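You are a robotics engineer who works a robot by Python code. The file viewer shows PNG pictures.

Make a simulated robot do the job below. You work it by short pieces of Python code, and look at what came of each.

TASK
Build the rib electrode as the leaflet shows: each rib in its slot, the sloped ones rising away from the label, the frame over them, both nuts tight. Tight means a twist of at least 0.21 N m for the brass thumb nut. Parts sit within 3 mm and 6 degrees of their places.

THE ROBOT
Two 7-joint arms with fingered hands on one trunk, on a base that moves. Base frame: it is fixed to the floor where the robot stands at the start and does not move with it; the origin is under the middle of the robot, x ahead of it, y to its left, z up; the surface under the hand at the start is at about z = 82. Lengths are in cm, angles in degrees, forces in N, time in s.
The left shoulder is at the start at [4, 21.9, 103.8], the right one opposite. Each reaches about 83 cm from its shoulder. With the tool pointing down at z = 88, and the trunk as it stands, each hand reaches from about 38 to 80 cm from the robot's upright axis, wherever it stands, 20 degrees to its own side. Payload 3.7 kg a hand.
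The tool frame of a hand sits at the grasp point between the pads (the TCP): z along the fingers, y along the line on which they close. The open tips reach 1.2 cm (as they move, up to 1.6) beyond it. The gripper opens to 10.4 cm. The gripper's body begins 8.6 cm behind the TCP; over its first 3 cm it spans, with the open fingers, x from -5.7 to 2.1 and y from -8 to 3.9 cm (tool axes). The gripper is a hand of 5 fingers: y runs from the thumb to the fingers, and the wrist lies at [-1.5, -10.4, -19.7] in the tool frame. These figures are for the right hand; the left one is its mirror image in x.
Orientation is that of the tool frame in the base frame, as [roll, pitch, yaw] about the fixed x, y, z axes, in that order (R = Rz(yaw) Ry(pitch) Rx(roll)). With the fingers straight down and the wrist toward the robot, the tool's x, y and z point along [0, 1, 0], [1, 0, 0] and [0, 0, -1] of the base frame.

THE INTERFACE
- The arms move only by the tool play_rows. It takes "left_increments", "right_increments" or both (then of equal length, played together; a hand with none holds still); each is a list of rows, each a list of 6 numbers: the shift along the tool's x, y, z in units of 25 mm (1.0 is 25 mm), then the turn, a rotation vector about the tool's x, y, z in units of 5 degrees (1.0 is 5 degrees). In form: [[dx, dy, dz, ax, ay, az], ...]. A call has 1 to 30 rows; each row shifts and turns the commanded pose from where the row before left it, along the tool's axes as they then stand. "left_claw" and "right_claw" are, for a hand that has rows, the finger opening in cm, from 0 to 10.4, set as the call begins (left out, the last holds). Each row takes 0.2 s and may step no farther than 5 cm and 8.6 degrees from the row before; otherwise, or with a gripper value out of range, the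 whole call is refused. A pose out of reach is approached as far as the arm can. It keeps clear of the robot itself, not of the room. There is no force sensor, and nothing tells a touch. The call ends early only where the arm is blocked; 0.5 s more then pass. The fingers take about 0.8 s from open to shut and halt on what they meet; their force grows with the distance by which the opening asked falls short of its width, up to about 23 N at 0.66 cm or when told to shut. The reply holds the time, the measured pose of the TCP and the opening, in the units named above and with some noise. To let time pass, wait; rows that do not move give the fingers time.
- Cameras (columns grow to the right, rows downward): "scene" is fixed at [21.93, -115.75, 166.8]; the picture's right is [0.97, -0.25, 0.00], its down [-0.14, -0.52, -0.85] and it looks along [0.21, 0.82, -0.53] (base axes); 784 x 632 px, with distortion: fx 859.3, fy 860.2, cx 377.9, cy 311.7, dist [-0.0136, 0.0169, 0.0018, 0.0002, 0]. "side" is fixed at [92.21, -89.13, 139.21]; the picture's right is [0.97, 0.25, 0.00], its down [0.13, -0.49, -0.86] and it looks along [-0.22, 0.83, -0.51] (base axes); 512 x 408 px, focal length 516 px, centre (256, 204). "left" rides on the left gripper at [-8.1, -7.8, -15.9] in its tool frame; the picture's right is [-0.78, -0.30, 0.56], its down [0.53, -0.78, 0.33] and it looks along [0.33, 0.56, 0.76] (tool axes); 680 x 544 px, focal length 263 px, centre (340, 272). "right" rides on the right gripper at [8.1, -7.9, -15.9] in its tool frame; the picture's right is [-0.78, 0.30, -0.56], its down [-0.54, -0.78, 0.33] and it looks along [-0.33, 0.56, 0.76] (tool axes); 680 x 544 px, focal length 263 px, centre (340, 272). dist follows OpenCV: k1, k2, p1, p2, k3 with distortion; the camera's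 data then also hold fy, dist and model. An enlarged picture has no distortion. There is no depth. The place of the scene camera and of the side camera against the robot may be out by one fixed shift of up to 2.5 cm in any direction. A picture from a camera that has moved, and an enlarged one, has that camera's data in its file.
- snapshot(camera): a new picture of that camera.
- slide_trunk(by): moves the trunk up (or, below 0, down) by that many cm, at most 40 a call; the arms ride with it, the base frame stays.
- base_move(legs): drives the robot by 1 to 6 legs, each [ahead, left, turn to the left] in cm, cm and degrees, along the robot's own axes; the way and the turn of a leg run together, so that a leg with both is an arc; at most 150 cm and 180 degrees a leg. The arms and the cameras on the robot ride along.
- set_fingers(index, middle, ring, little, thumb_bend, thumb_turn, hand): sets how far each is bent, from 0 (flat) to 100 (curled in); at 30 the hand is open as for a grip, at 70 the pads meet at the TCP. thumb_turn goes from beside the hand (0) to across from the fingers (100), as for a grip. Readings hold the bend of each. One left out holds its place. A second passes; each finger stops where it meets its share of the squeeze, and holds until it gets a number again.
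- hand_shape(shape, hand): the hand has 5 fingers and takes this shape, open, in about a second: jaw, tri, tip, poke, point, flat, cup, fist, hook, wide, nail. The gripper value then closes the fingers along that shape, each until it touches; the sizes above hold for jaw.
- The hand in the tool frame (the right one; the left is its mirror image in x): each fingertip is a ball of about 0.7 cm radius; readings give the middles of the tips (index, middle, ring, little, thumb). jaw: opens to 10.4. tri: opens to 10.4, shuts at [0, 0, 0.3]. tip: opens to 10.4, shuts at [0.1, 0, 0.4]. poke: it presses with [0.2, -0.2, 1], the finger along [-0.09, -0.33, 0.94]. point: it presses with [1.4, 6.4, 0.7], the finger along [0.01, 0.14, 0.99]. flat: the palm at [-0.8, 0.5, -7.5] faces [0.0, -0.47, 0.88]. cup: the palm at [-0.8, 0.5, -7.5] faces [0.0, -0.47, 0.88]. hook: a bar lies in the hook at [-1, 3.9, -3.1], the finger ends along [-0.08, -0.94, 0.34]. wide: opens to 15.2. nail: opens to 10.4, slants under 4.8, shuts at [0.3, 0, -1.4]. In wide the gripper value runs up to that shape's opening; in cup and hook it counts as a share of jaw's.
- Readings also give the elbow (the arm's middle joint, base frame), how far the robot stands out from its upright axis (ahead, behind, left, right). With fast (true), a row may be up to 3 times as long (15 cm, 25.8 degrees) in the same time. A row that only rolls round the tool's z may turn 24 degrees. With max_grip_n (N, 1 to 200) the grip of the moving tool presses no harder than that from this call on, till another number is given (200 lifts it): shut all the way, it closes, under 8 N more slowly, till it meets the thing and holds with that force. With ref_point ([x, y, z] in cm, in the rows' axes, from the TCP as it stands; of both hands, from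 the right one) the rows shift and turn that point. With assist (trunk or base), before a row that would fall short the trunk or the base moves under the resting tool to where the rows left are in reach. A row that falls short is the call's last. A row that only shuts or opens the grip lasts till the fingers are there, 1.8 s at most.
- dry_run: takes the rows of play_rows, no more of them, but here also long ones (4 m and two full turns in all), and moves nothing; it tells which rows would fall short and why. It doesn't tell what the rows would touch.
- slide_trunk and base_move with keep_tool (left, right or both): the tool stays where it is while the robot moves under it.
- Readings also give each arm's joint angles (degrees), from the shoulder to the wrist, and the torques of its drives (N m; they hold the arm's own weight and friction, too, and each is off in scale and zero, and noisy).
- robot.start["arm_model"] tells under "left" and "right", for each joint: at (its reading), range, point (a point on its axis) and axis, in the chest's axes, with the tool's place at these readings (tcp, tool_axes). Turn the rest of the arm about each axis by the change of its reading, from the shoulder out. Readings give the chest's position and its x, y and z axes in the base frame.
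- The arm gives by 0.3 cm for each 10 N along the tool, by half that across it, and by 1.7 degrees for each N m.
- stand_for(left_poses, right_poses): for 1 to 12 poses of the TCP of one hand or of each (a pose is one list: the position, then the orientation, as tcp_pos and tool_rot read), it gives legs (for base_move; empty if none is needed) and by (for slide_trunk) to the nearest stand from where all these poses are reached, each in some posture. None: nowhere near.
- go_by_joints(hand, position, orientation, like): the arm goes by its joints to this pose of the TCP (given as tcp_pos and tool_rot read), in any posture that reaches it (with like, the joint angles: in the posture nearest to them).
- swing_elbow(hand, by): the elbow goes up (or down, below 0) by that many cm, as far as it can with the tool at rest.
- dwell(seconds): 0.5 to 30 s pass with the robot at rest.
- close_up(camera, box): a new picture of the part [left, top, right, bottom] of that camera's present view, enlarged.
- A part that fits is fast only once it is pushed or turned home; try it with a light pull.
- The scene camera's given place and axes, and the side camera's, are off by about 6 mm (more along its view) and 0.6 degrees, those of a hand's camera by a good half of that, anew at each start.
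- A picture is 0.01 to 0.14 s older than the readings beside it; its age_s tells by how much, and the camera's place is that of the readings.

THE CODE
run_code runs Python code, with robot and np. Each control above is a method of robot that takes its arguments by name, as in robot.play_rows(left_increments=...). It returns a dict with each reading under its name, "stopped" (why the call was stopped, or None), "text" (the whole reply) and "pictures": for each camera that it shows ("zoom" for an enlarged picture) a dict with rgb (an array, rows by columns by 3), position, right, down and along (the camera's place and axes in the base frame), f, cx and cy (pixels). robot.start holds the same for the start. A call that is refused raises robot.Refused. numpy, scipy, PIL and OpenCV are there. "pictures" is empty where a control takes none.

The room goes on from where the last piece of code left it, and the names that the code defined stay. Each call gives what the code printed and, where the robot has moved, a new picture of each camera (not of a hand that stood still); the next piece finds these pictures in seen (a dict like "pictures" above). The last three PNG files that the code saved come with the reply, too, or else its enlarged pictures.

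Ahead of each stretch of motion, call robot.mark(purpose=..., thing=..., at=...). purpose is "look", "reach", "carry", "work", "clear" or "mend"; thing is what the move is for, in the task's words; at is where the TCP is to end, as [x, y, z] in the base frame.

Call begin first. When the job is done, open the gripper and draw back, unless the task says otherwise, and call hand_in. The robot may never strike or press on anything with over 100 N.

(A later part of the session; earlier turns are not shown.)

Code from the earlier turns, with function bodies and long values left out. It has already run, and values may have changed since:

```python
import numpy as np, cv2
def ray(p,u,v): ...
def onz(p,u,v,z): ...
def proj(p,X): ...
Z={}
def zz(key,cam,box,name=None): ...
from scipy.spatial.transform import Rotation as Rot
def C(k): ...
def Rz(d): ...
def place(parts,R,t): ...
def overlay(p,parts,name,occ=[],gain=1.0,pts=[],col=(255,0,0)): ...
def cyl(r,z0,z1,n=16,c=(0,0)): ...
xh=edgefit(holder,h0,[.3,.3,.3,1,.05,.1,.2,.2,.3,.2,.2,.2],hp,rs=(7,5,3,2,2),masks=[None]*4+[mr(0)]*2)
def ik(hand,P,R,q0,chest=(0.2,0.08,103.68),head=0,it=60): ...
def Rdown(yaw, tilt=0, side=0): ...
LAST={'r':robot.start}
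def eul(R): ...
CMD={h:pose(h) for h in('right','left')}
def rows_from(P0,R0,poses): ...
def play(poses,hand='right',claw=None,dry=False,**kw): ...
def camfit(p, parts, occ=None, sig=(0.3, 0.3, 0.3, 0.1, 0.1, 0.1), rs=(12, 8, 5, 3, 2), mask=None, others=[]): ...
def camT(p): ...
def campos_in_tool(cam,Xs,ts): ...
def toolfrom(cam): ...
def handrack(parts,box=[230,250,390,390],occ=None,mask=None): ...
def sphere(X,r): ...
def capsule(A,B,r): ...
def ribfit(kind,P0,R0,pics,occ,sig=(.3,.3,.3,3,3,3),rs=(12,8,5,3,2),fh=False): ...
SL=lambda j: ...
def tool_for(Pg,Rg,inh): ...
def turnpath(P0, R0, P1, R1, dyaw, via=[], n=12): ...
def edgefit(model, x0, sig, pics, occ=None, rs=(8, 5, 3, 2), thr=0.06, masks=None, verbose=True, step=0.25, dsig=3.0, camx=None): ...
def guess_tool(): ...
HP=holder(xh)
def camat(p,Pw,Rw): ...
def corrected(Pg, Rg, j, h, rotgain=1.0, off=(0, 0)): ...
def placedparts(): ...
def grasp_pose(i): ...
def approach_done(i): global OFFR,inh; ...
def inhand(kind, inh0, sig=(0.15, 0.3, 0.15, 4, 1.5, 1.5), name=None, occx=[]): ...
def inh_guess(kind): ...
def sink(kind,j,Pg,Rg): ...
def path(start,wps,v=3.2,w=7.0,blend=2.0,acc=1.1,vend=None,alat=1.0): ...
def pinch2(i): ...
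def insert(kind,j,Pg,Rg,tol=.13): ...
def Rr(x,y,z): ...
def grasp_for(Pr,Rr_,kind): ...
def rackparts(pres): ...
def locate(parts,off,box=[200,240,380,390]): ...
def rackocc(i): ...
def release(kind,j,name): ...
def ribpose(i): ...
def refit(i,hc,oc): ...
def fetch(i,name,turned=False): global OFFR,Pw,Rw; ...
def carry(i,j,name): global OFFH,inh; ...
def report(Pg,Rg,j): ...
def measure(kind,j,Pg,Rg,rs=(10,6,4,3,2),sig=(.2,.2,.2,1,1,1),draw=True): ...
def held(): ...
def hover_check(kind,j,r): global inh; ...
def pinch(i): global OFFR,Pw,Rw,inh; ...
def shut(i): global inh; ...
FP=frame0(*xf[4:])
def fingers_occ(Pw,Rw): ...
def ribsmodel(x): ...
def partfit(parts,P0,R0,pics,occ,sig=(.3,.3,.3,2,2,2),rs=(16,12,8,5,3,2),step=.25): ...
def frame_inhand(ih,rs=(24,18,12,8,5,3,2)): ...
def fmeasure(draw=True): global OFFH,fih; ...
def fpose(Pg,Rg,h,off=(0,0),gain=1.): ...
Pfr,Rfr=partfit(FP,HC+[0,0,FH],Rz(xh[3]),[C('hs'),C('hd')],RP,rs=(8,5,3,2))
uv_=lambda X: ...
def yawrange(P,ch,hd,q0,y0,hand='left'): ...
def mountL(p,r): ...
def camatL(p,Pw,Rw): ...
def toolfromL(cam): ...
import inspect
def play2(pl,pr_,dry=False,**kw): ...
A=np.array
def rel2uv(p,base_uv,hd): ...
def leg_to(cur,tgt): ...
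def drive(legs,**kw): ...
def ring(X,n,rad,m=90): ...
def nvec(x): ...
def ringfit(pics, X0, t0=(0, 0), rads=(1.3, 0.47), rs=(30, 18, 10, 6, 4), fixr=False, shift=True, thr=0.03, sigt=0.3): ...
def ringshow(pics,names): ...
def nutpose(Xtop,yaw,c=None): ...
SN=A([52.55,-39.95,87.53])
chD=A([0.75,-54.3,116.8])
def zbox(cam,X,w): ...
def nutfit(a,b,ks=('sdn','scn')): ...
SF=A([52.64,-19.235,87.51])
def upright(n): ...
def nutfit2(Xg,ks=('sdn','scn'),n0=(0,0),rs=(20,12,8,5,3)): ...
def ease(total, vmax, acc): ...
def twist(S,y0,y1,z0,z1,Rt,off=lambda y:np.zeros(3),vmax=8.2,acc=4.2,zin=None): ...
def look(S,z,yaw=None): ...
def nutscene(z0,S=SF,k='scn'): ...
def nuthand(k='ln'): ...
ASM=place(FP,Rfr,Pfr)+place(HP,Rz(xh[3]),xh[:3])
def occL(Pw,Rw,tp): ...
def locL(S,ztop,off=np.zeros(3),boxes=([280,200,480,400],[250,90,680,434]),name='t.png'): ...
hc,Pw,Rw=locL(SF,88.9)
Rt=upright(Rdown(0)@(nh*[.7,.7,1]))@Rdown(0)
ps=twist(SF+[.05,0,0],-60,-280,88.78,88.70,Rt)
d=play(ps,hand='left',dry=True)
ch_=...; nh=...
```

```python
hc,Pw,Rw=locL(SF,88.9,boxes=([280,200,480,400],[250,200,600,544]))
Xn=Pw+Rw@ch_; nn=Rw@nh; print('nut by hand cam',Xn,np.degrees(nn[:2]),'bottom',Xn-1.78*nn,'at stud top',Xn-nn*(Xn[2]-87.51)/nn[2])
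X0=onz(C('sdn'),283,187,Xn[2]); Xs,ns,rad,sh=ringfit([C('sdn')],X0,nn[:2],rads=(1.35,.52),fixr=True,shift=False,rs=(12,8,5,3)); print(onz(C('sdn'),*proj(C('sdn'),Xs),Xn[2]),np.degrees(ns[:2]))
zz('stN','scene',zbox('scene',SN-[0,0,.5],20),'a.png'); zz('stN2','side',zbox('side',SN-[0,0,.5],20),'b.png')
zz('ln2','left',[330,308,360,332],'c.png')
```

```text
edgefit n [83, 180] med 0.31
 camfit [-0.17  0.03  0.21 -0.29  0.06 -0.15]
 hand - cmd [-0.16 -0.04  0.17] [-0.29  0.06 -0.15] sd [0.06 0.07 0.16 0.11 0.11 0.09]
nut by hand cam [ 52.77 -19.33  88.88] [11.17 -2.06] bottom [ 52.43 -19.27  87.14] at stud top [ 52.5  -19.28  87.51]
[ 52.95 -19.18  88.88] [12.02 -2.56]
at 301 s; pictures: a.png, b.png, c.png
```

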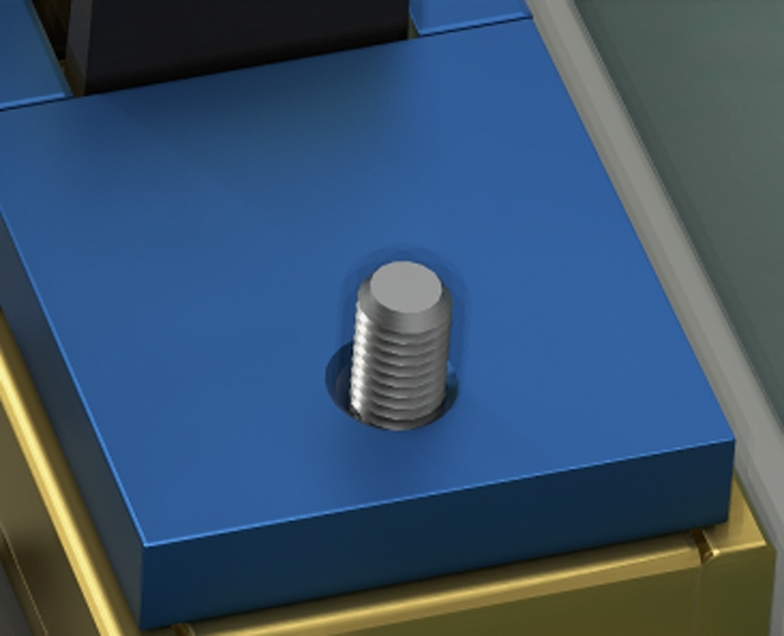

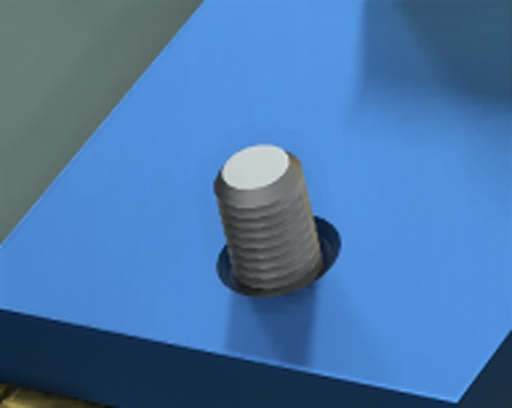

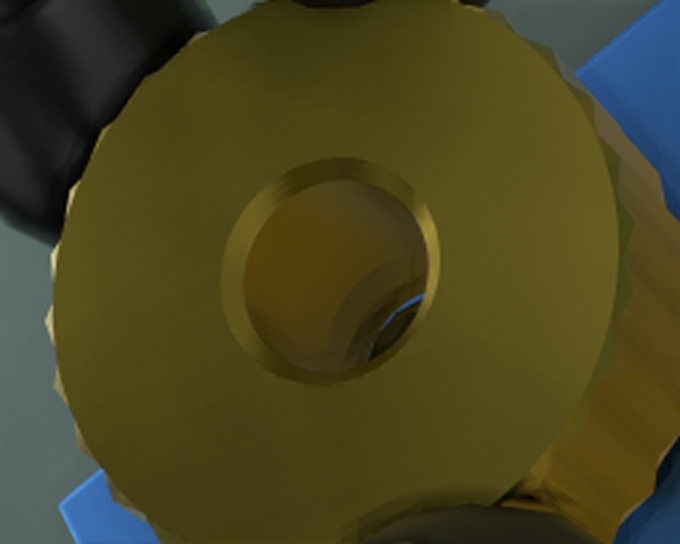

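```python
robot.mark(purpose='mend',thing='first brass thumb nut',at=[52.6,-19.1,88.6])
Pc,Rc=CMD['left']
r=play([(Pc+A([-.17,.04,.08]),Rc),(Pc+A([-.34,.08,.1]),Rc)],hand='left')
look(SF,88.9); ch_,nh=nuthand()
def nutboth(z0,S=SF,n0=None):
    n0=(CMD['left'][1]@nh)[:2] if n0 is None else n0
    return nutfit2(A([S[0]+1.4*n0[0],S[1]+1.4*n0[1],z0]),n0=n0)
X,n=nutboth(88.95); ringshow([C('sdn'),C('scn')],['sdn.png','scn.png'])
```

```text
left t 301.7 [52.6, -18.86, 88.74] [-180.0, 1.7, 169.7] w 1.9 q [45.7, 98.0, -66.9, 116.8, -122.9, 93.4, -44.3] stopped None
  rows 2 meas-cmd [0.2  0.16 0.21] [-0.06 -0.03 -0.3 ]
[3.62, 9.89, 5.65, 0.49, -0.54, 0.44, 0.07] [[-0.94, 1.4, 0.41], [0.79, 1.23, 0.32]] [-0.25, -2.12, 0.23]
hand cam [-0.23 -0.1  -0.23] [-7.6 -1.1] 0.38
nut [ 52.77 -19.28  88.94] tilt [ 5.2 -0.9] sh [ 0.5  -0.87 -0.27  0.52] med 0.29
at 302 s; pictures: scene, side, ln.png, sdn.png, scn.png
```

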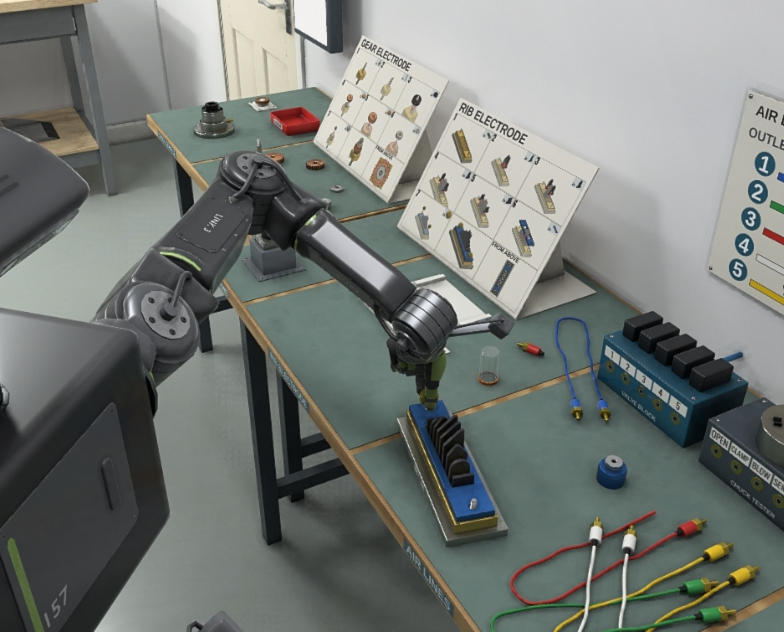

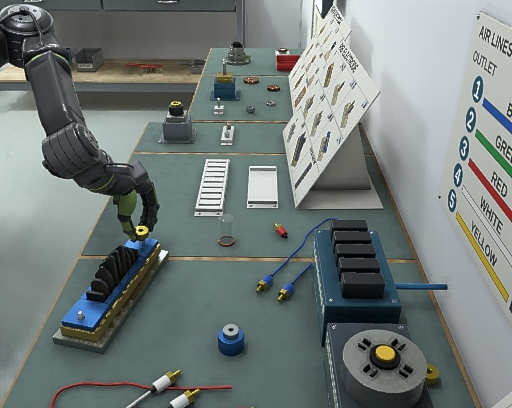

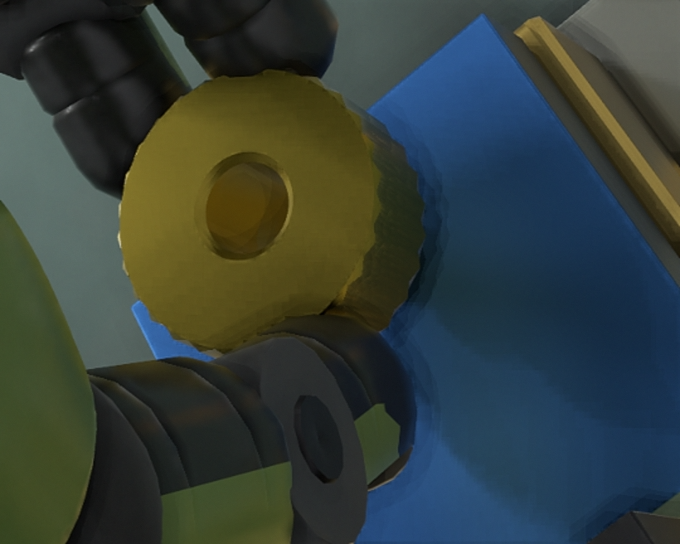

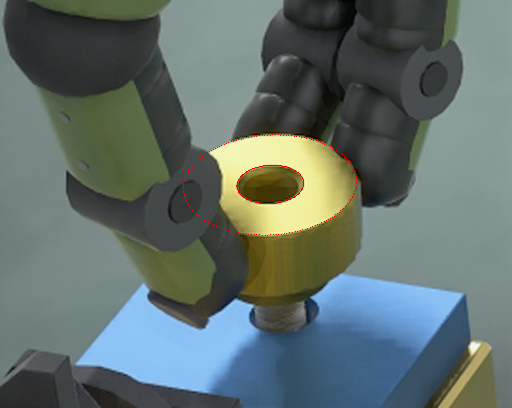

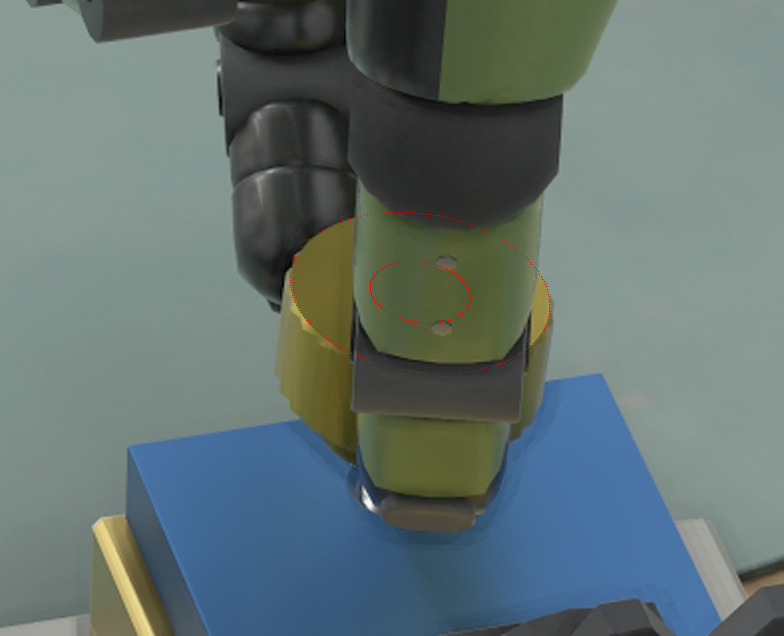

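```python
BIAS=A([-0.05,-0.2,-0.04])
cN=ch_+BIAS
Pc,Rc=CMD['left']; Pn=X-Rc@cN+[-.03,0,0]; Pn[2]=Pc[2]; print('re-zero',Pn-Pc); CMD['left']=(Pn,Rc)
Rt=Rz(280)@upright(n)@Rc; print(eul(Rt))
robot.mark(purpose='work',thing='first brass thumb nut',at=[52.7,-19.2,87.9])
Rm=Rot.from_rotvec(.5*Rot.from_matrix(upright(n)).as_rotvec()).as_matrix()@Rc
pre=[(A([SF[0]+.05,SF[1]-.02,88.8])-Rm@cN,Rm),(A([SF[0],SF[1],88.78])-Rz(-280)@Rt@cN,Rz(-280)@Rt)]
ps=pre+twist(SF,-280,-370,88.76,88.72,Rt)
d=play(ps,hand='left',dry=True)
if 'short' not in d['text']:
    r=play(ps,hand='left'); look(SF,88.8); ch_,nh=nuthand(); X,n=nutboth(88.88); ringshow([C('sdn'),C('scn')],['sdn.png','scn.png'])
    print([l for l in r['text'].split('\n') if 'allow' in l])
```

```text
re-zero [0.13 0.08 0.  ]
[179.96   6.98  90.  ]
14 rows: every row is in reach
left fingertips at the last pose, as now bent (base frame): [[54.1, -20.0, 88.3], [54.3, -18.3, 88.2], [53.1, -15.5, 94.8], [53.1, -14.3, 95.1], [50.8, -18.7, 88.3]]
left t 305.0 [52.9, -18.82, 88.61] [179.9, 7.3, 80.0] w 1.76 q [19.0, 120.9, -72.8, 110.6, -135.4, -3.3, -105.4] stopped None
  rows 14 meas-cmd [-0.07  0.23  0.19] [-0.33 -0.    0.01]
[2.22, 13.24, 5.16, -2.67, 0.1, -0.21, 0.06] [[-0.85, 1.44, 0.52], [0.94, 1.28, 0.51]] [-0.09, -2.14, 0.31]
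hand cam [-0.2  -0.04 -0.17] [-5.7  2.7] 0.46
nut [ 52.73 -19.22  88.82] tilt [3.4 2.6] sh [ 0.8  -0.8  -0.34  0.71] med 0.05
["left joints allow a turn about the tool's z of: [120.0, -360.0]"]
at 305 s; pictures: scene, left, side, ln.png, sdn.png, scn.png
```

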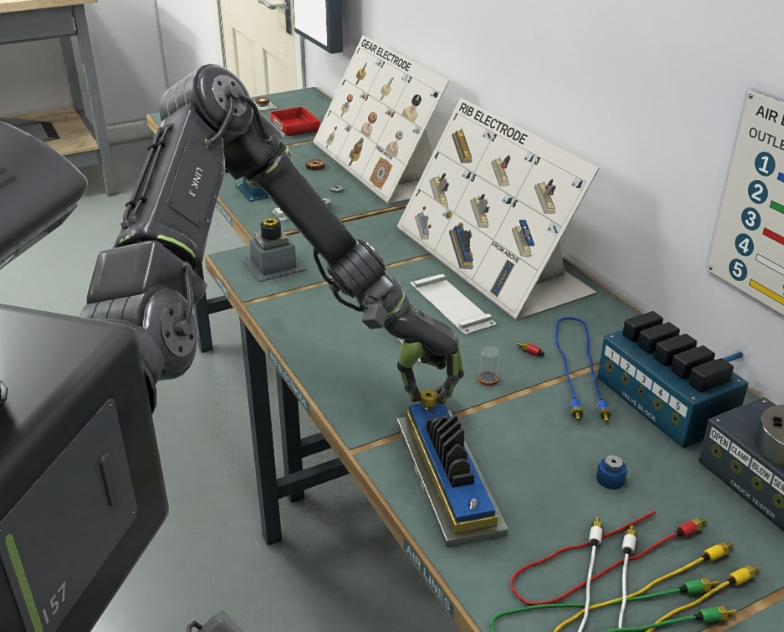

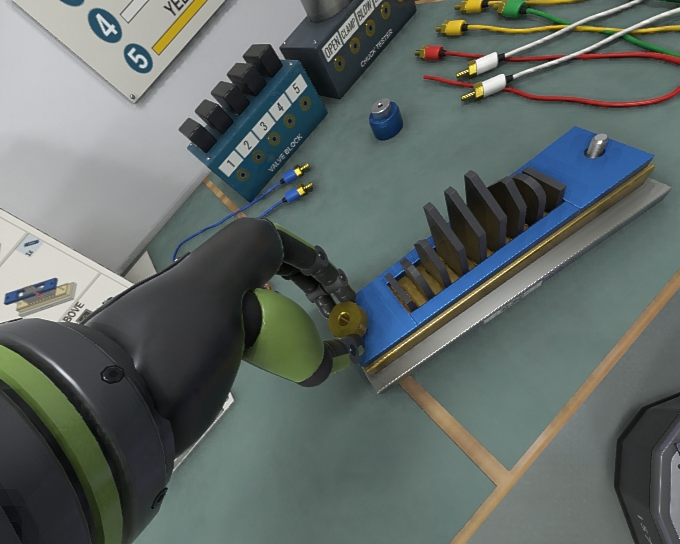

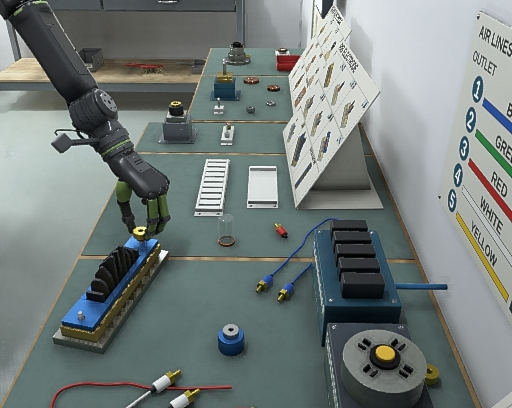

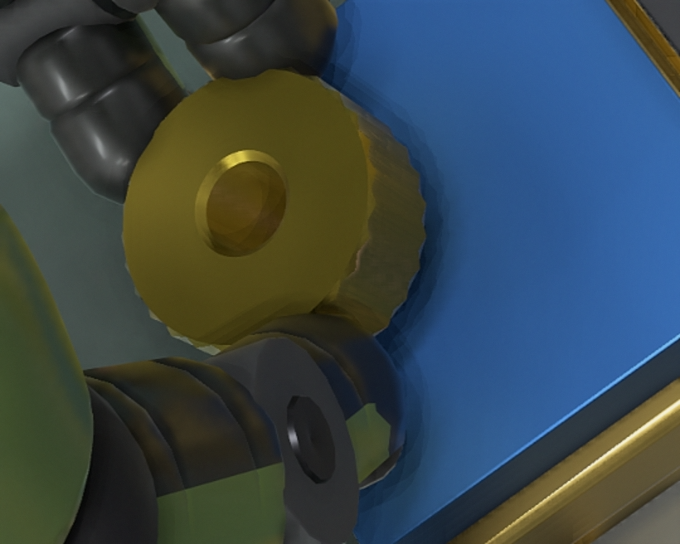

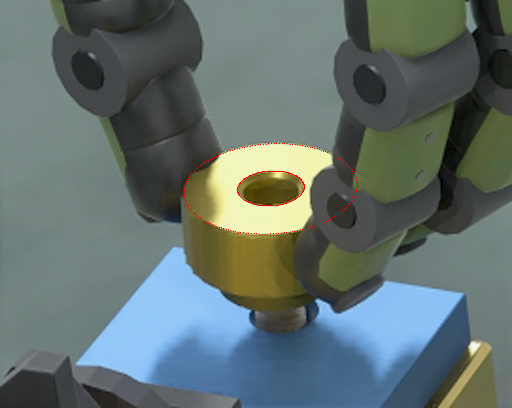

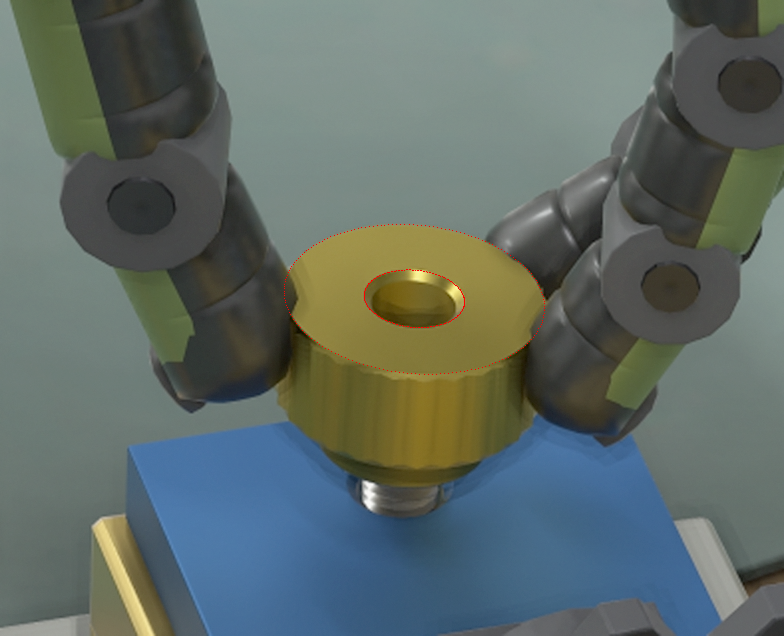

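```python
cN=ch_+BIAS
Pc,Rc=CMD['left']; Pn=X-Rc@cN; Pn[2]=Pc[2]; print('re-zero',Pn-Pc, 'cmd top z',(Pn+Rc@cN)[2]); CMD['left']=(Pn,Rc)
Rt=Rz(370)@upright(n)@Rc; print(eul(Rt))
Rm=Rot.from_rotvec(.5*Rot.from_matrix(upright(n)).as_rotvec()).as_matrix()@Rc
pre=[(A([SF[0]+.04,SF[1],88.68])-Rm@cN,Rm)]
ps=pre+twist(SF,-370,-470,88.66,88.56,Rt)
d=play(ps,hand='left',dry=True)
if 'short' not in d['text']:
    r=play(ps,hand='left'); look(SF,88.8); ch_,nh=nuthand(); X,n=nutboth(88.75); ringshow([C('sdn'),C('scn')],['sdn.png','scn.png'])
    print([l for l in r['text'].split('\n') if 'allow' in l])
```

```text
re-zero [0.03 0.01 0.  ] cmd top z 88.65617876180927
[177.01   3.77  89.72]
15 rows: every row is in reach
left fingertips at the last pose, as now bent (base frame): [[51.3, -20.5, 88.1], [53.1, -20.9, 88.1], [55.7, -19.7, 94.9], [57.0, -19.9, 95.2], [53.4, -17.4, 88.1]]
left t 308.3 [52.82, -19.46, 88.43] [177.0, 3.7, -20.2] w 1.79 q [-48.5, 125.0, -34.9, 68.2, -159.6, -79.7, -150.9] stopped None
  rows 15 meas-cmd [0.05 0.09 0.08] [-0.04 -0.07  0.08]
[8.08, 10.48, 1.24, -3.83, 0.35, -0.85, -0.04] [[-1.01, 1.46, 0.4], [0.94, 1.28, 0.51]] [-0.09, -2.14, 0.31]
hand cam [-0.23 -0.01 -0.13] [-3.6  3.1] 0.25
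nut [ 52.7  -19.09  88.68] tilt [ 2.  -2.3] sh [ 0.96  0.28 -0.44 -0.11] med 0.52
["left joints allow a turn about the tool's z of: [20.0, -100.0]"]
at 308 s; pictures: scene, left, side, ln.png, sdn.png, scn.png
```

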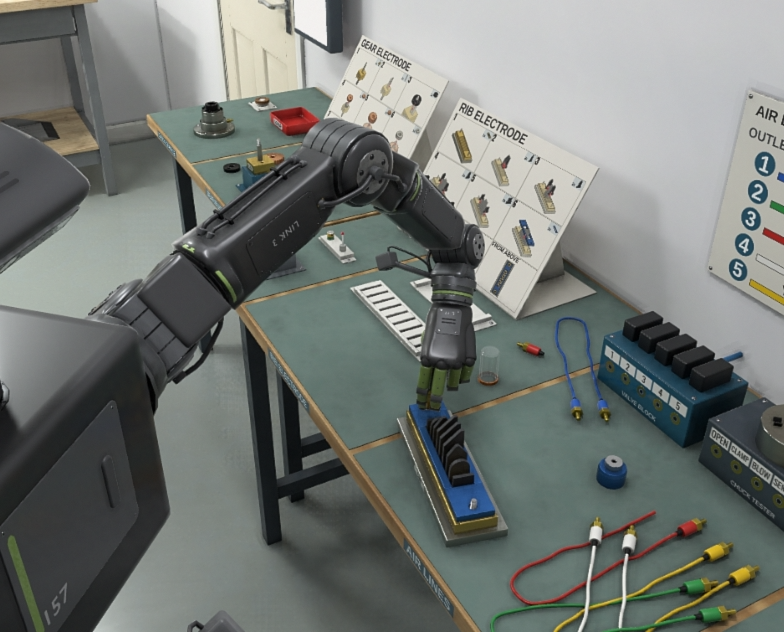

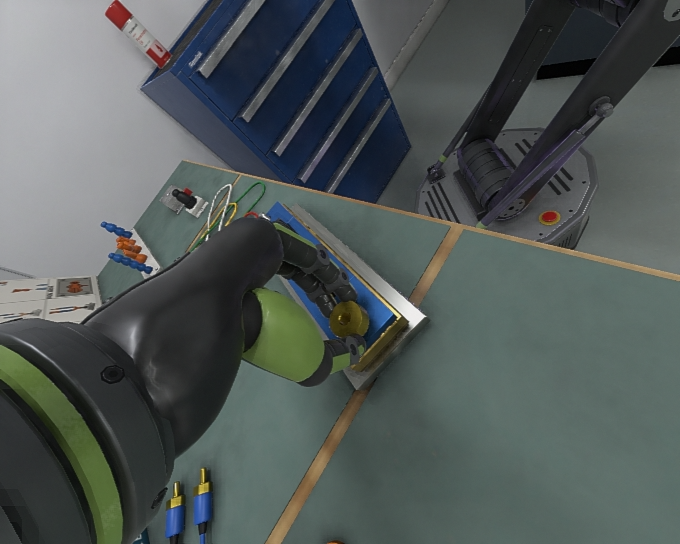

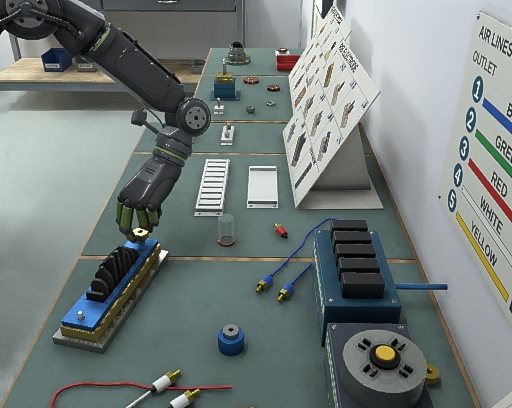

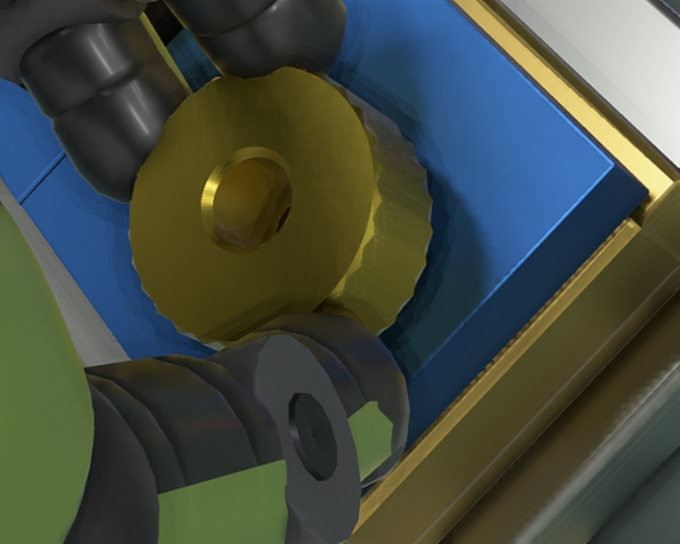

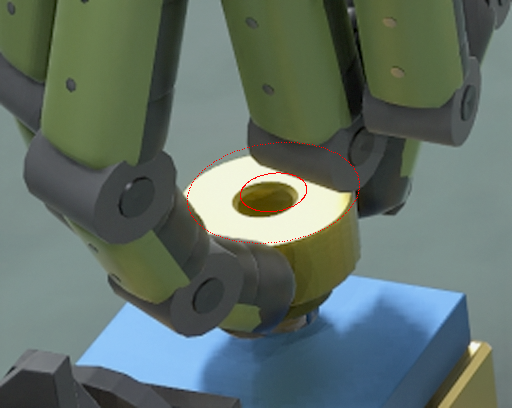

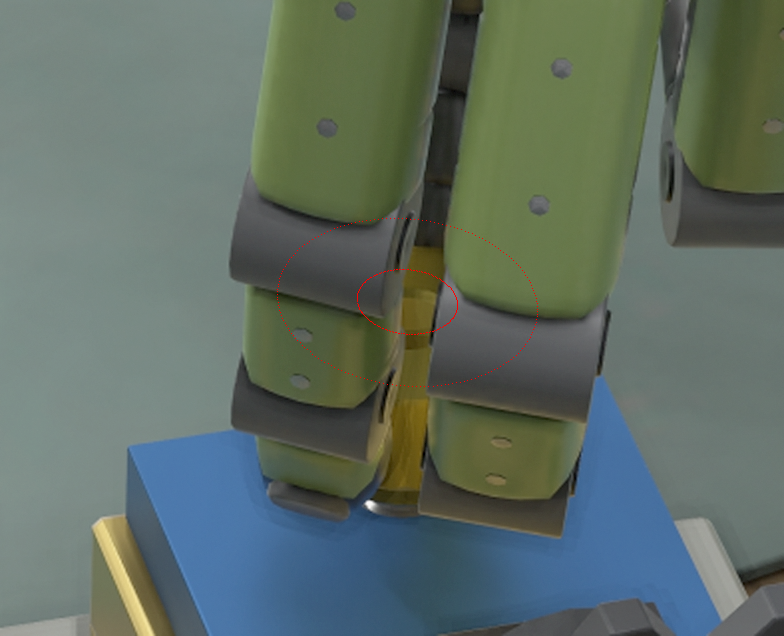

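```python
Y2,ns2=nutscene(88.6,k='sdn')
r=play([CMD['left']],hand='left',claw=4.0)
look(SF,88.6); ch_,nh=nuthand(); Y2,ns2=nutscene(88.6,k='sdn'); ringshow([C('sdn')],['sdn.png'])
```

```text
sdn px [274.3 192. ] on axis [ 52.8  -19.21  88.76] tilt [ 0.9 -1.7] med 0.57
left t 309.6 [52.86, -19.43, 88.48] [177.0, 3.7, -20.2] w 4.11 q [-48.5, 125.0, -34.9, 68.1, -159.6, -79.8, -150.8] stopped None
  rows 1 meas-cmd [0.09 0.12 0.13] [-0.04 -0.07  0.08]
[7.8, 9.08, 0.99, -3.27, 0.3, -0.71, 0.05] [[-0.87, 2.72, 0.46], [0.93, 2.77, 0.31]] [0.0, -2.85, 0.29]
hand cam [-0.28 -0.04 -0.1 ] [-3.3  3. ] 0.27
sdn px [264.8 199. ] on axis [ 52.63 -19.25  88.62] tilt [ 0.2 -0.2] med 0.21
at 310 s; pictures: scene, left, side, scn.png, ln.png, sdn.png
```

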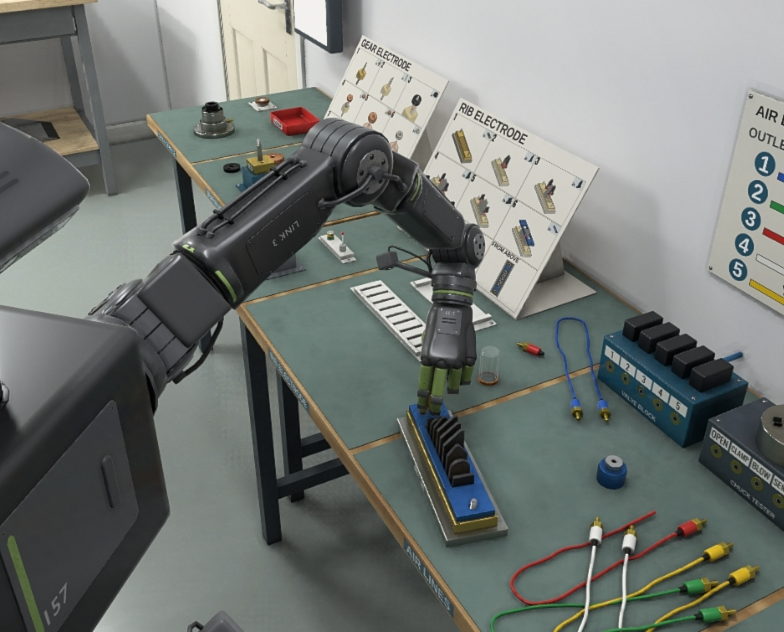

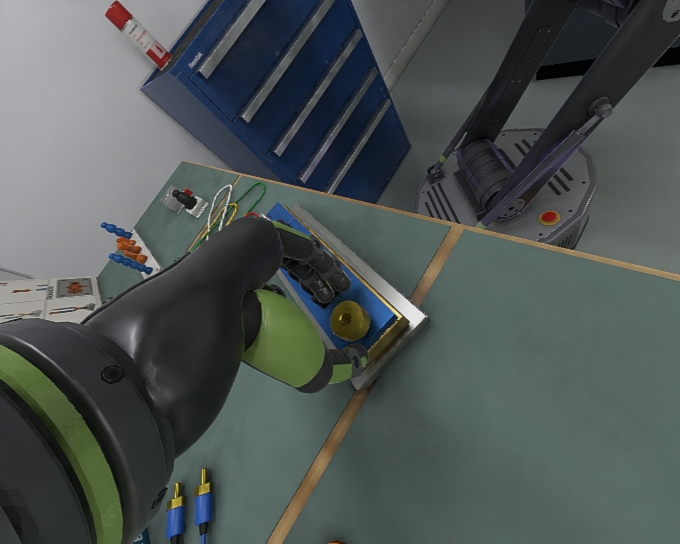

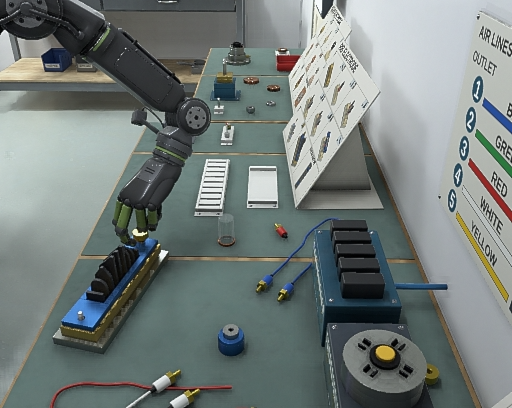

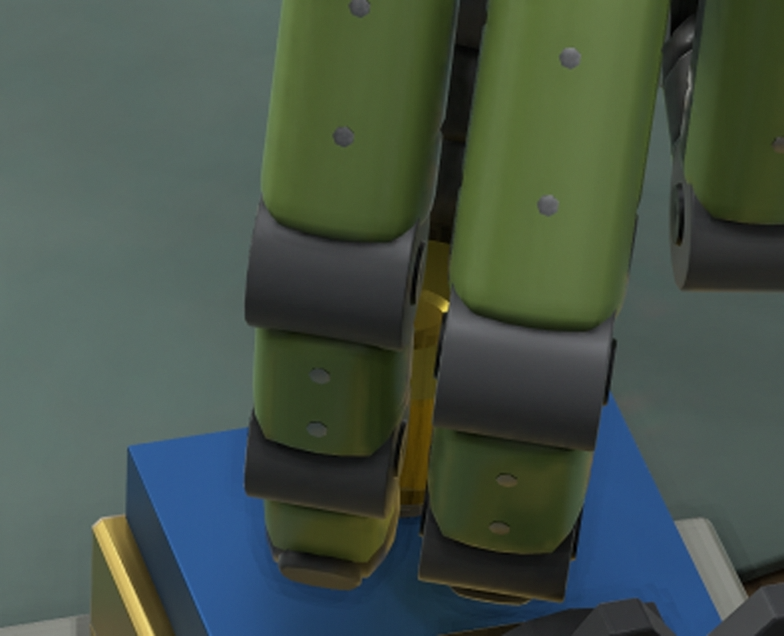

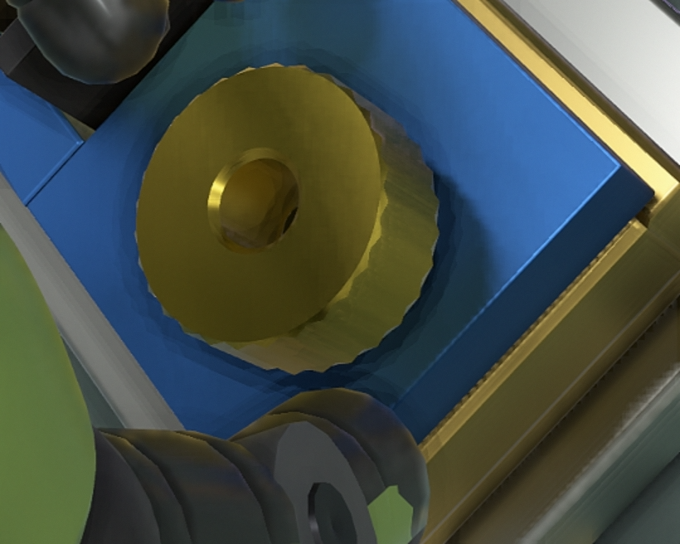

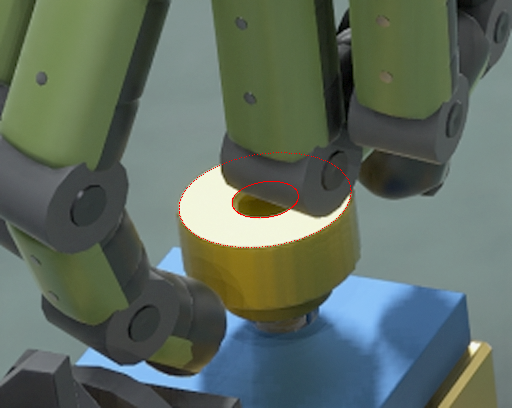

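```python
cNow=ch_+BIAS
Pc,Rc=CMD['left']; Pn=A([SF[0],SF[1],88.62])-Rc@cNow; print('re-zero',Pn-Pc); CMD['left']=(Pn,Rc)
def back(S,y0,y1,zt,zend,cend,vmax=22,acc=8,zup=.4):
    # open hand rolls back round the stud; ends with the nut (top zend) at cend in the tool frame
    P0,R0=CMD['left']; an=ease(y1-y0,vmax,acc); n=len(an); out=[]
    E=Rot.from_matrix(Rdown(y0).T@R0).as_rotvec(); c0=R0.T@(A([S[0],S[1],zt])-P0)
    for i,a in enumerate(an):
        s0=min(1,(i+1)/3); s1=max(0,1-(n-1-i)/3)
        Ry=Rdown(y0+a)@Rot.from_rotvec(E*(1-s0)).as_matrix()
        cm=A([0,0,-.27+zup]); c=c0*(1-s0)+cm*s0; c=c*(1-s1)+(A(cend)+[0,0,zend-zt]*A([0,0,-1])*0)*s1
        out.append((A([S[0],S[1],zt])-Ry@c,Ry))
    return out
for y1 in (-200,-110,0,60):
    ps=back(SF,-470,y1,88.62,88.62,[0,-.22,-.2]); 
    d=robot.dry_run(left_increments=rows_from(*CMD['left'],ps)); print(y1,len(ps),d['text'].split('\n')[0][:400])
```

```text
re-zero [ 0.09 -0.03  0.12]
-200 15 left hand would fall short: row 9, 10, 11, 12, 13, 14, 15 (row 9: joint 2, 7 at its end (1 is at the shoulder); short by 0.2 cm and 18.0 degrees; another posture of the arm reaches the last pose; with assist the robot looks for a place from which the rows are in reach)
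-110 19 left hand would fall short: row 9, 10, 11, 12, 13, 14, 15, 16, 17, 18, 19 (row 9: joint 2, 7 at its end (1 is at the shoulder); short by 0.1 cm and 21.0 degrees; another posture of the arm reaches the last pose; with assist the robot looks for a place from which the rows are in reach)
0 24 left hand would fall short: row 9, 10, 11, 12, 13, 14, 15, 16, 17, 18 (row 9: joint 2, 7 at its end (1 is at the shoulder); short by 0.2 cm and 22.0 degrees; another posture of the arm reaches the last pose; with assist the robot looks for a place from which the rows are in reach)
60 26 left hand would fall short: row 8, 9, 10, 11, 12, 13, 14, 15, 16, 17, 18, 25, 26 (row 8: joint 2, 7 at its end (1 is at the shoulder); short by 0.1 cm and 7.0 degrees; another posture of the arm reaches the last pose; with assist the robot looks for a place from which the rows are in reach)
at 310 s; pictures: scene, side
```

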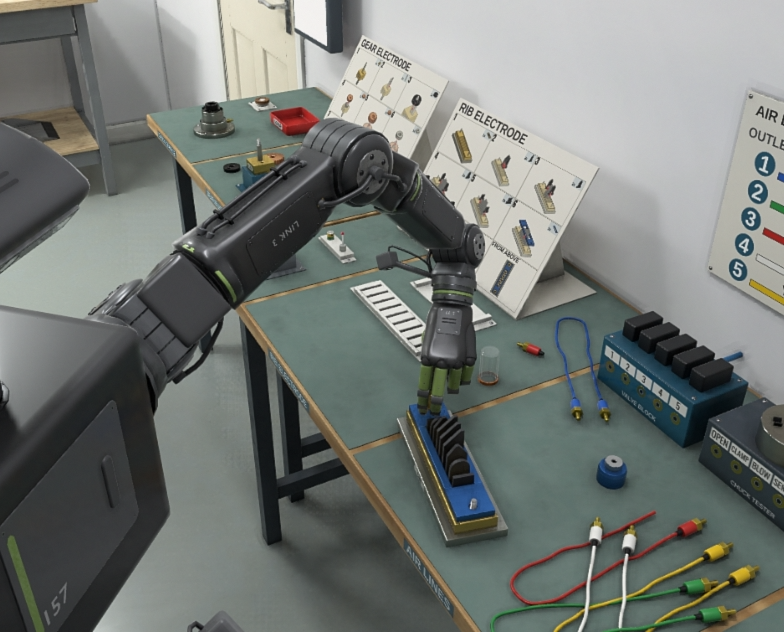

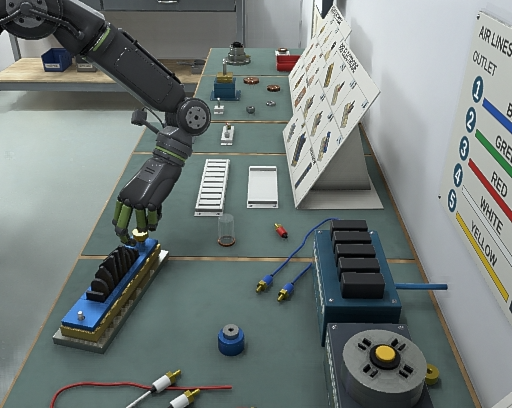

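```python
print(np.degrees(Rot.from_matrix(Rdown(-470).T@CMD['left'][1]).as_rotvec()))
def back2(S,y0,y1,zt,cend,lean,vmax=22,acc=8,zup=.4,ylean=(-310,-260)):
    P0,R0=CMD['left']; an=ease(y1-y0,vmax,acc); n=len(an); out=[]
    E=Rot.from_matrix(Rdown(y0).T@R0).as_rotvec(); c0=R0.T@(A([S[0],S[1],zt])-P0); L=np.radians(A(lean,float))
    for i,a in enumerate(an):
        s0=min(1,(i+1)/3); s1=max(0,1-(n-1-i)/3); y=y0+a
        k=np.interp(y,ylean,[1,0])
        Ry=Rdown(y)@Rot.from_rotvec(E*(1-s0)+L*s0*k).as_matrix()
        cm=A([0,0,-.27+zup]); c=c0*(1-s0)+cm*s0; c=c*(1-s1)+A(cend)*s1
        out.append((A([S[0],S[1],zt])-Ry@c,Ry))
    return out
for lean in ((0,5,0),(0,8,0),(0,12,0),(-3,8,0),(3,8,0),(0,-8,0)):
  for vm in (22,12):
    ps=back2(SF,-470,-200,88.62,[0,-.22,-.2],lean,vmax=vm,acc=vm/2.5)
    d=robot.dry_run(left_increments=rows_from(*CMD['left'],ps)); print(lean,vm,len(ps),d['text'].split('\n')[0][:150])
```

```text
[-2.98 -3.78  0.18]
(0, 5, 0) 22 14 left hand would fall short: row 7, 8, 9, 10, 11, 12, 13, 14 (row 7: joint 2, 7 at its end (1 is at the shoulder); short by 0.1 cm and 3.0 degrees; ano
(0, 5, 0) 12 25 left hand would fall short: row 13, 14, 15, 16, 17, 18, 19, 20, 21, 22, 23, 24, 25 (row 13: joint 2, 7 at its end (1 is at the shoulder); short by 0.2
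(0, 8, 0) 22 14 left hand would fall short: row 7, 8, 9, 10, 11, 12, 13, 14 (row 7: joint 2, 7 at its end (1 is at the shoulder); short by 0.1 cm and 14.0 degrees; an
(0, 8, 0) 12 25 left hand would fall short: row 12, 13, 14, 15, 16, 17, 18, 19, 20, 21, 22, 23, 24, 25 (row 12: joint 2, 7 at its end (1 is at the shoulder); short by
(0, 12, 0) 22 14 every row is in reach
(0, 12, 0) 12 25 every row is in reach
(-3, 8, 0) 22 14 left hand would fall short: row 7, 8, 9, 10, 11, 12, 13, 14 (row 7: joint 2, 7 at its end (1 is at the shoulder); short by 0.1 cm and 14.0 degrees; an
(-3, 8, 0) 12 25 left hand would fall short: row 12, 13, 14, 15, 16, 17, 18, 19, 20, 21, 22, 23, 24, 25 (row 12: joint 2, 7 at its end (1 is at the shoulder); short by
(3, 8, 0) 22 14 left hand would fall short: row 7, 8, 9, 10, 11, 12, 13, 14 (row 7: joint 2, 7 at its end (1 is at the shoulder); short by 0.1 cm and 13.0 degrees; an
(3, 8, 0) 12 25 every row is in reach
(0, -8, 0) 22 14 left hand would fall short: row 9, 10, 11, 12, 13, 14 (row 9: joint 2, 7 at its end (1 is at the shoulder); short by 0.2 cm and 8.0 degrees; another p
(0, -8, 0) 12 25 left hand would fall short: row 16, 17, 18, 19, 20, 21, 22, 23, 24, 25 (row 16: joint 2, 7 at its end (1 is at the shoulder); short by 0.1 cm and 6.0
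at 310 s; pictures: scene, side
```

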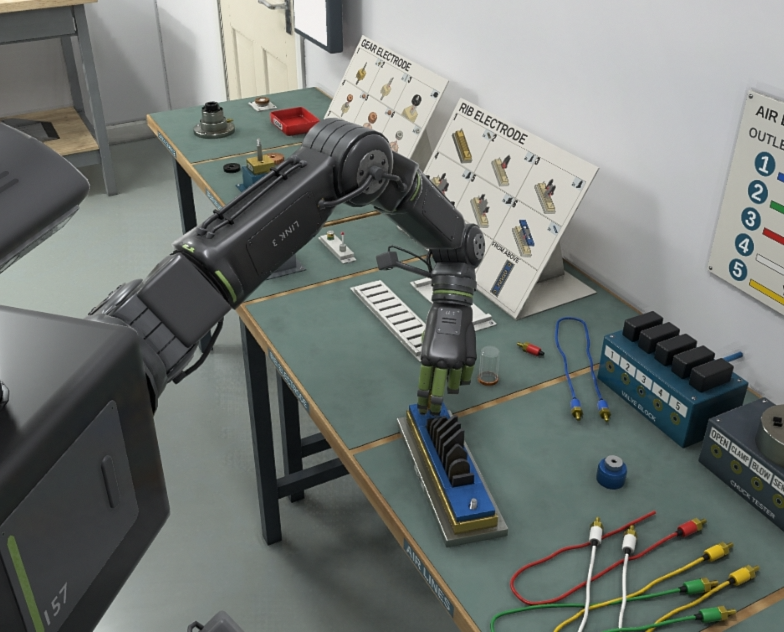

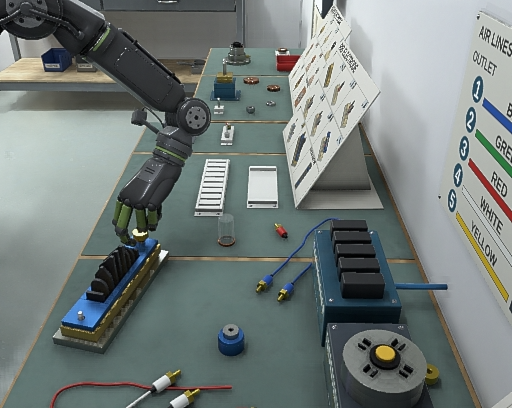

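```python
for lx in (-8,-4,0,4,8,12):
    row=[]
    for ly in (-18,-14,-10,-5,0,5,10,14,18):
        ps=back2(SF,-470,-200,88.62,[0,-.22,-.2],(lx,ly,0),vmax=18,acc=7,zup=2.2)
        d=robot.dry_run(left_increments=rows_from(*CMD['left'],ps)); row.append('ok' if 'every row' in d['text'] else '--')
    print(lx,row)
qq=LAST['r']['left_joint angles']
for lean in ((4,14,0),(0,-8,0)):
    qq=LAST['r']['left_joint angles']; print(lean)
    for Pp,Rp in back2(SF,-470,-200,88.62,[0,-.22,-.2],lean,vmax=18,acc=7,zup=2.2):
        qq,e,ea,el=ik('left',Pp,Rp,qq,chest=chD,head=-29.7,it=9); print(np.round(qq),round(e,1),round(ea),np.round(el))
```

```text
-8 ['--', '--', '--', '--', '--', '--', 'ok', 'ok', 'ok']
-4 ['--', '--', '--', '--', '--', '--', 'ok', 'ok', 'ok']
0 ['--', '--', '--', '--', '--', '--', 'ok', 'ok', 'ok']
4 ['--', '--', '--', '--', '--', '--', 'ok', 'ok', 'ok']
8 ['--', '--', '--', '--', '--', 'ok', 'ok', 'ok', 'ok']
12 ['--', '--', '--', 'ok', 'ok', 'ok', 'ok', 'ok', 'ok']
(4, 14, 0)
[ -41.  127.  -43.   77. -152.  -72. -155.] 0.0 0 [ 39. -21. 130.]
[ -29.  130.  -53.   89. -143.  -58. -156.] 0.0 0 [ 36. -20. 133.]
[ -17.  132.  -59.  104. -130.  -39. -159.] 0.0 0 [ 33. -19. 136.]
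[  -7.  131.  -60.  111. -121.  -23. -156.] 0.0 0 [ 30. -17. 136.]
[  16.  125.  -65.  117. -113.    4. -158.] 0.0 0 [ 25. -12. 133.]
[  41.  118.  -74.  121. -125.   31. -139.] 0.0 0 [ 22.  -8. 127.]
[  45.  114.  -73.  123. -130.   49. -120.] 0.0 0 [ 23.  -8. 125.]
[  46.  109.  -70.  122. -130.   65. -105.] 0.0 0 [ 25.  -8. 123.]
[  46.  103.  -66.  119. -127.   80.  -93.] 0.0 0 [ 28.  -8. 121.]
[  47.   97.  -63.  114. -122.   92.  -81.] 0.0 0 [ 30.  -9. 119.]
[  47.   96.  -62.  112. -119.   98.  -65.] 0.0 0 [ 30.  -9. 118.]
[  47.   93.  -61.  110. -116.  104.  -48.] 0.0 0 [ 31. -10. 118.]
[  48.   90.  -60.  106. -112.  110.  -31.] 0.0 0 [ 32. -11. 116.]
[  49.   86.  -59.   97. -105.  114.  -19.] 0.8 2 [ 34. -12. 115.]
[ 53.  83. -62.  89. -98. 114.  -7.] 1.4 4 [ 35. -12. 114.]
[ 56.  82. -66.  83. -91. 114.   3.] 1.1 3 [ 35. -13. 114.]
[ 57.  82. -69.  80. -88. 114.   7.] 0.4 1 [ 35. -13. 114.]
(0, -8, 0)
[ -49.  128.  -39.   69. -153.  -80. -148.] 0.0 0 [ 41. -22. 128.]
[ -45.  129.  -45.   74. -145.  -75. -141.] 0.0 0 [ 40. -22. 129.]
[ -40.  130.  -51.   81. -137.  -68. -133.] 0.0 0 [ 39. -22. 131.]
[ -34.  131.  -56.   89. -128.  -59. -129.] 0.0 0 [ 37. -21. 133.]
[ -27.  133.  -60.   98. -117.  -48. -126.] 0.0 0 [ 36. -21. 134.]
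[ -19.  133.  -62.  107. -104.  -35. -127.] 0.0 0 [ 34. -20. 136.]
[ -10.  133.  -63.  115.  -77.  -20. -142.] 0.0 0 [ 31. -18. 137.]
[ -21.  139.  -58.  121.  -42.  -26. -154.] 0.0 0 [ 34. -22. 138.]
[ -33.  146.  -52.  125.  -21.  -29. -148.] 0.7 1 [ 37. -28. 138.]
[ -37.  146.  -46.  127.    8.  -26. -152.] 4.1 7 [ 39. -29. 136.]
[ -45.  146.  -41.  125.   47.  -16. -164.] 10.6 19 [ 41. -30. 134.]
[ -63.  146.  -48.  127.   49.   17. -126.] 25.5 54 [ 45. -32. 127.]
[-59. 146. -46. 114.  11.  32. -82.] 20.1 42 [ 44. -32. 129.]
[-50. 146. -34.  99. -29.  48. -45.] 6.8 12 [ 42. -31. 132.]
[-49. 146. -27.  89. -32.  62. -31.] 0.2 0 [ 42. -31. 133.]
[-49. 138. -22.  83. -33.  71. -20.] 0.0 0 [ 42. -28. 131.]
[-49. 134. -18.  80. -34.  75. -14.] 0.0 0 [ 42. -26. 129.]
at 310 s; pictures: scene, side
```

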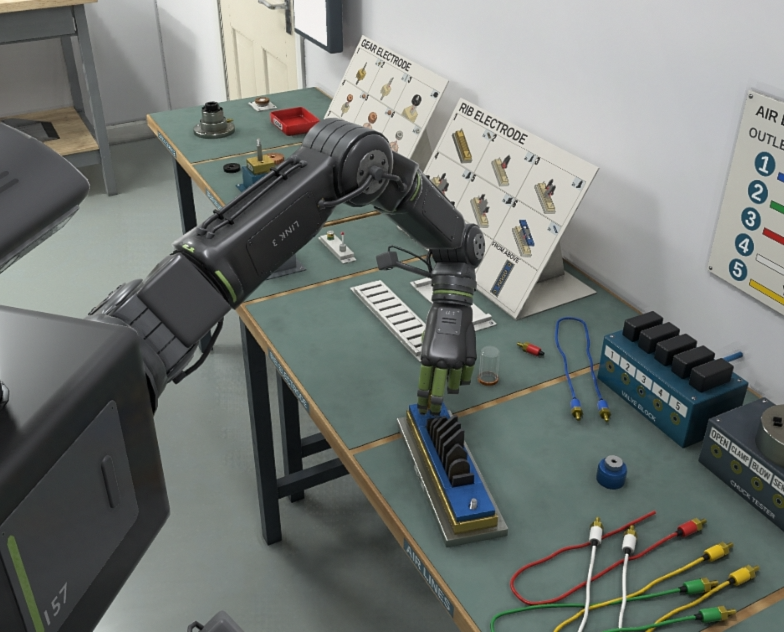

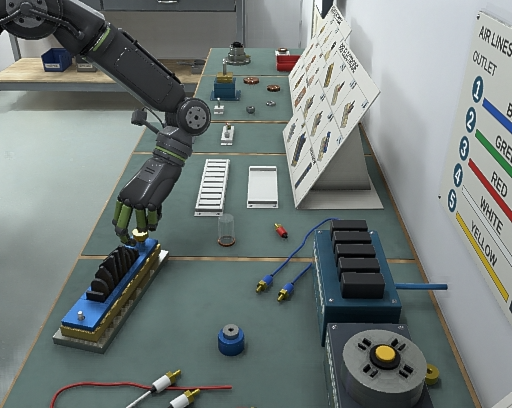

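```python
def back3(S,y0,y1,zt,cend,lean=(0,0,0),vmax=21,acc=6,zup=.4,ylean=(-370,-310),n0=3,n1=5):
    P0,R0=CMD['left']; an=ease(y1-y0,vmax,acc); n=len(an); out=[]; sm=lambda s:s*s*(3-2*s)
    E=Rot.from_matrix(Rdown(y0).T@R0).as_rotvec(); c0=R0.T@(A([S[0],S[1],zt])-P0); L=np.radians(A(lean,float))
    for i,a in enumerate(an):
        s0=min(1,(i+1)/n0); s1=sm(max(0,1-(n-1-i)/n1)); y=y0+a
        k=np.interp(y,ylean,[1,0])
        Ry=Rdown(y)@Rot.from_rotvec(E*(1-s0)+L*s0*k).as_matrix()
        cm=A([0,0,-.27+zup]); c=c0*(1-s0)+cm*s0; c=c*(1-s1)+A(cend)*s1
        out.append((A([S[0],S[1],zt])-Ry@c,Ry))
    return out
ps=back3(SF,-470,45,88.62,[0,-.15,-.2],(6,13,0),zup=2.0,vmax=20.5,acc=6.5)
rows=A(rows_from(*CMD['left'],ps)); print(len(ps),np.linalg.norm(rows[:,3:],axis=1).max()*5)
d=robot.dry_run(left_increments=rows[:30].tolist()); print(d['text'].split('\n')[0])
if len(ps)<=30 and 'every row' in d['text']:
    r=play(ps,hand='left',fast=True); look(SF,88.6); ch_,nh=nuthand(); X,n=nutboth(88.62); ringshow([C('sdn'),C('scn')],['sdn.png','scn.png'])
    print([l for l in r['text'].split('\n') if 'allow' in l])
```

```text
28 20.512232251734225
every row is in reach
left t 318.3 [52.73, -18.82, 88.55] [-180.0, 0.2, 134.8] w 4.07 q [-31.3, 141.3, -40.5, 123.2, 31.7, -31.0, 167.0] stopped None
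  rows 28 meas-cmd [-0.02  0.31  0.13] [-0.14 -0.14 -0.2 ]
[7.14, 8.64, 0.53, -1.86, -0.18, -0.65, 0.01] [[-0.87, 2.72, 0.46], [0.93, 2.77, 0.31]] [0.0, -2.85, 0.29]
hand cam [-0.14 -0.11 -0.16] [0.2 0.5] 0.29
nut [ 52.64 -19.24  88.59] tilt [0.4 0.1] sh [-0.85 -1.14  0.59  0.63] med 0.05
["left joints allow a turn about the tool's z of: [360.0, -130.0]"]
at 318 s; pictures: scene, left, side, ln.png, sdn.png, scn.png
```

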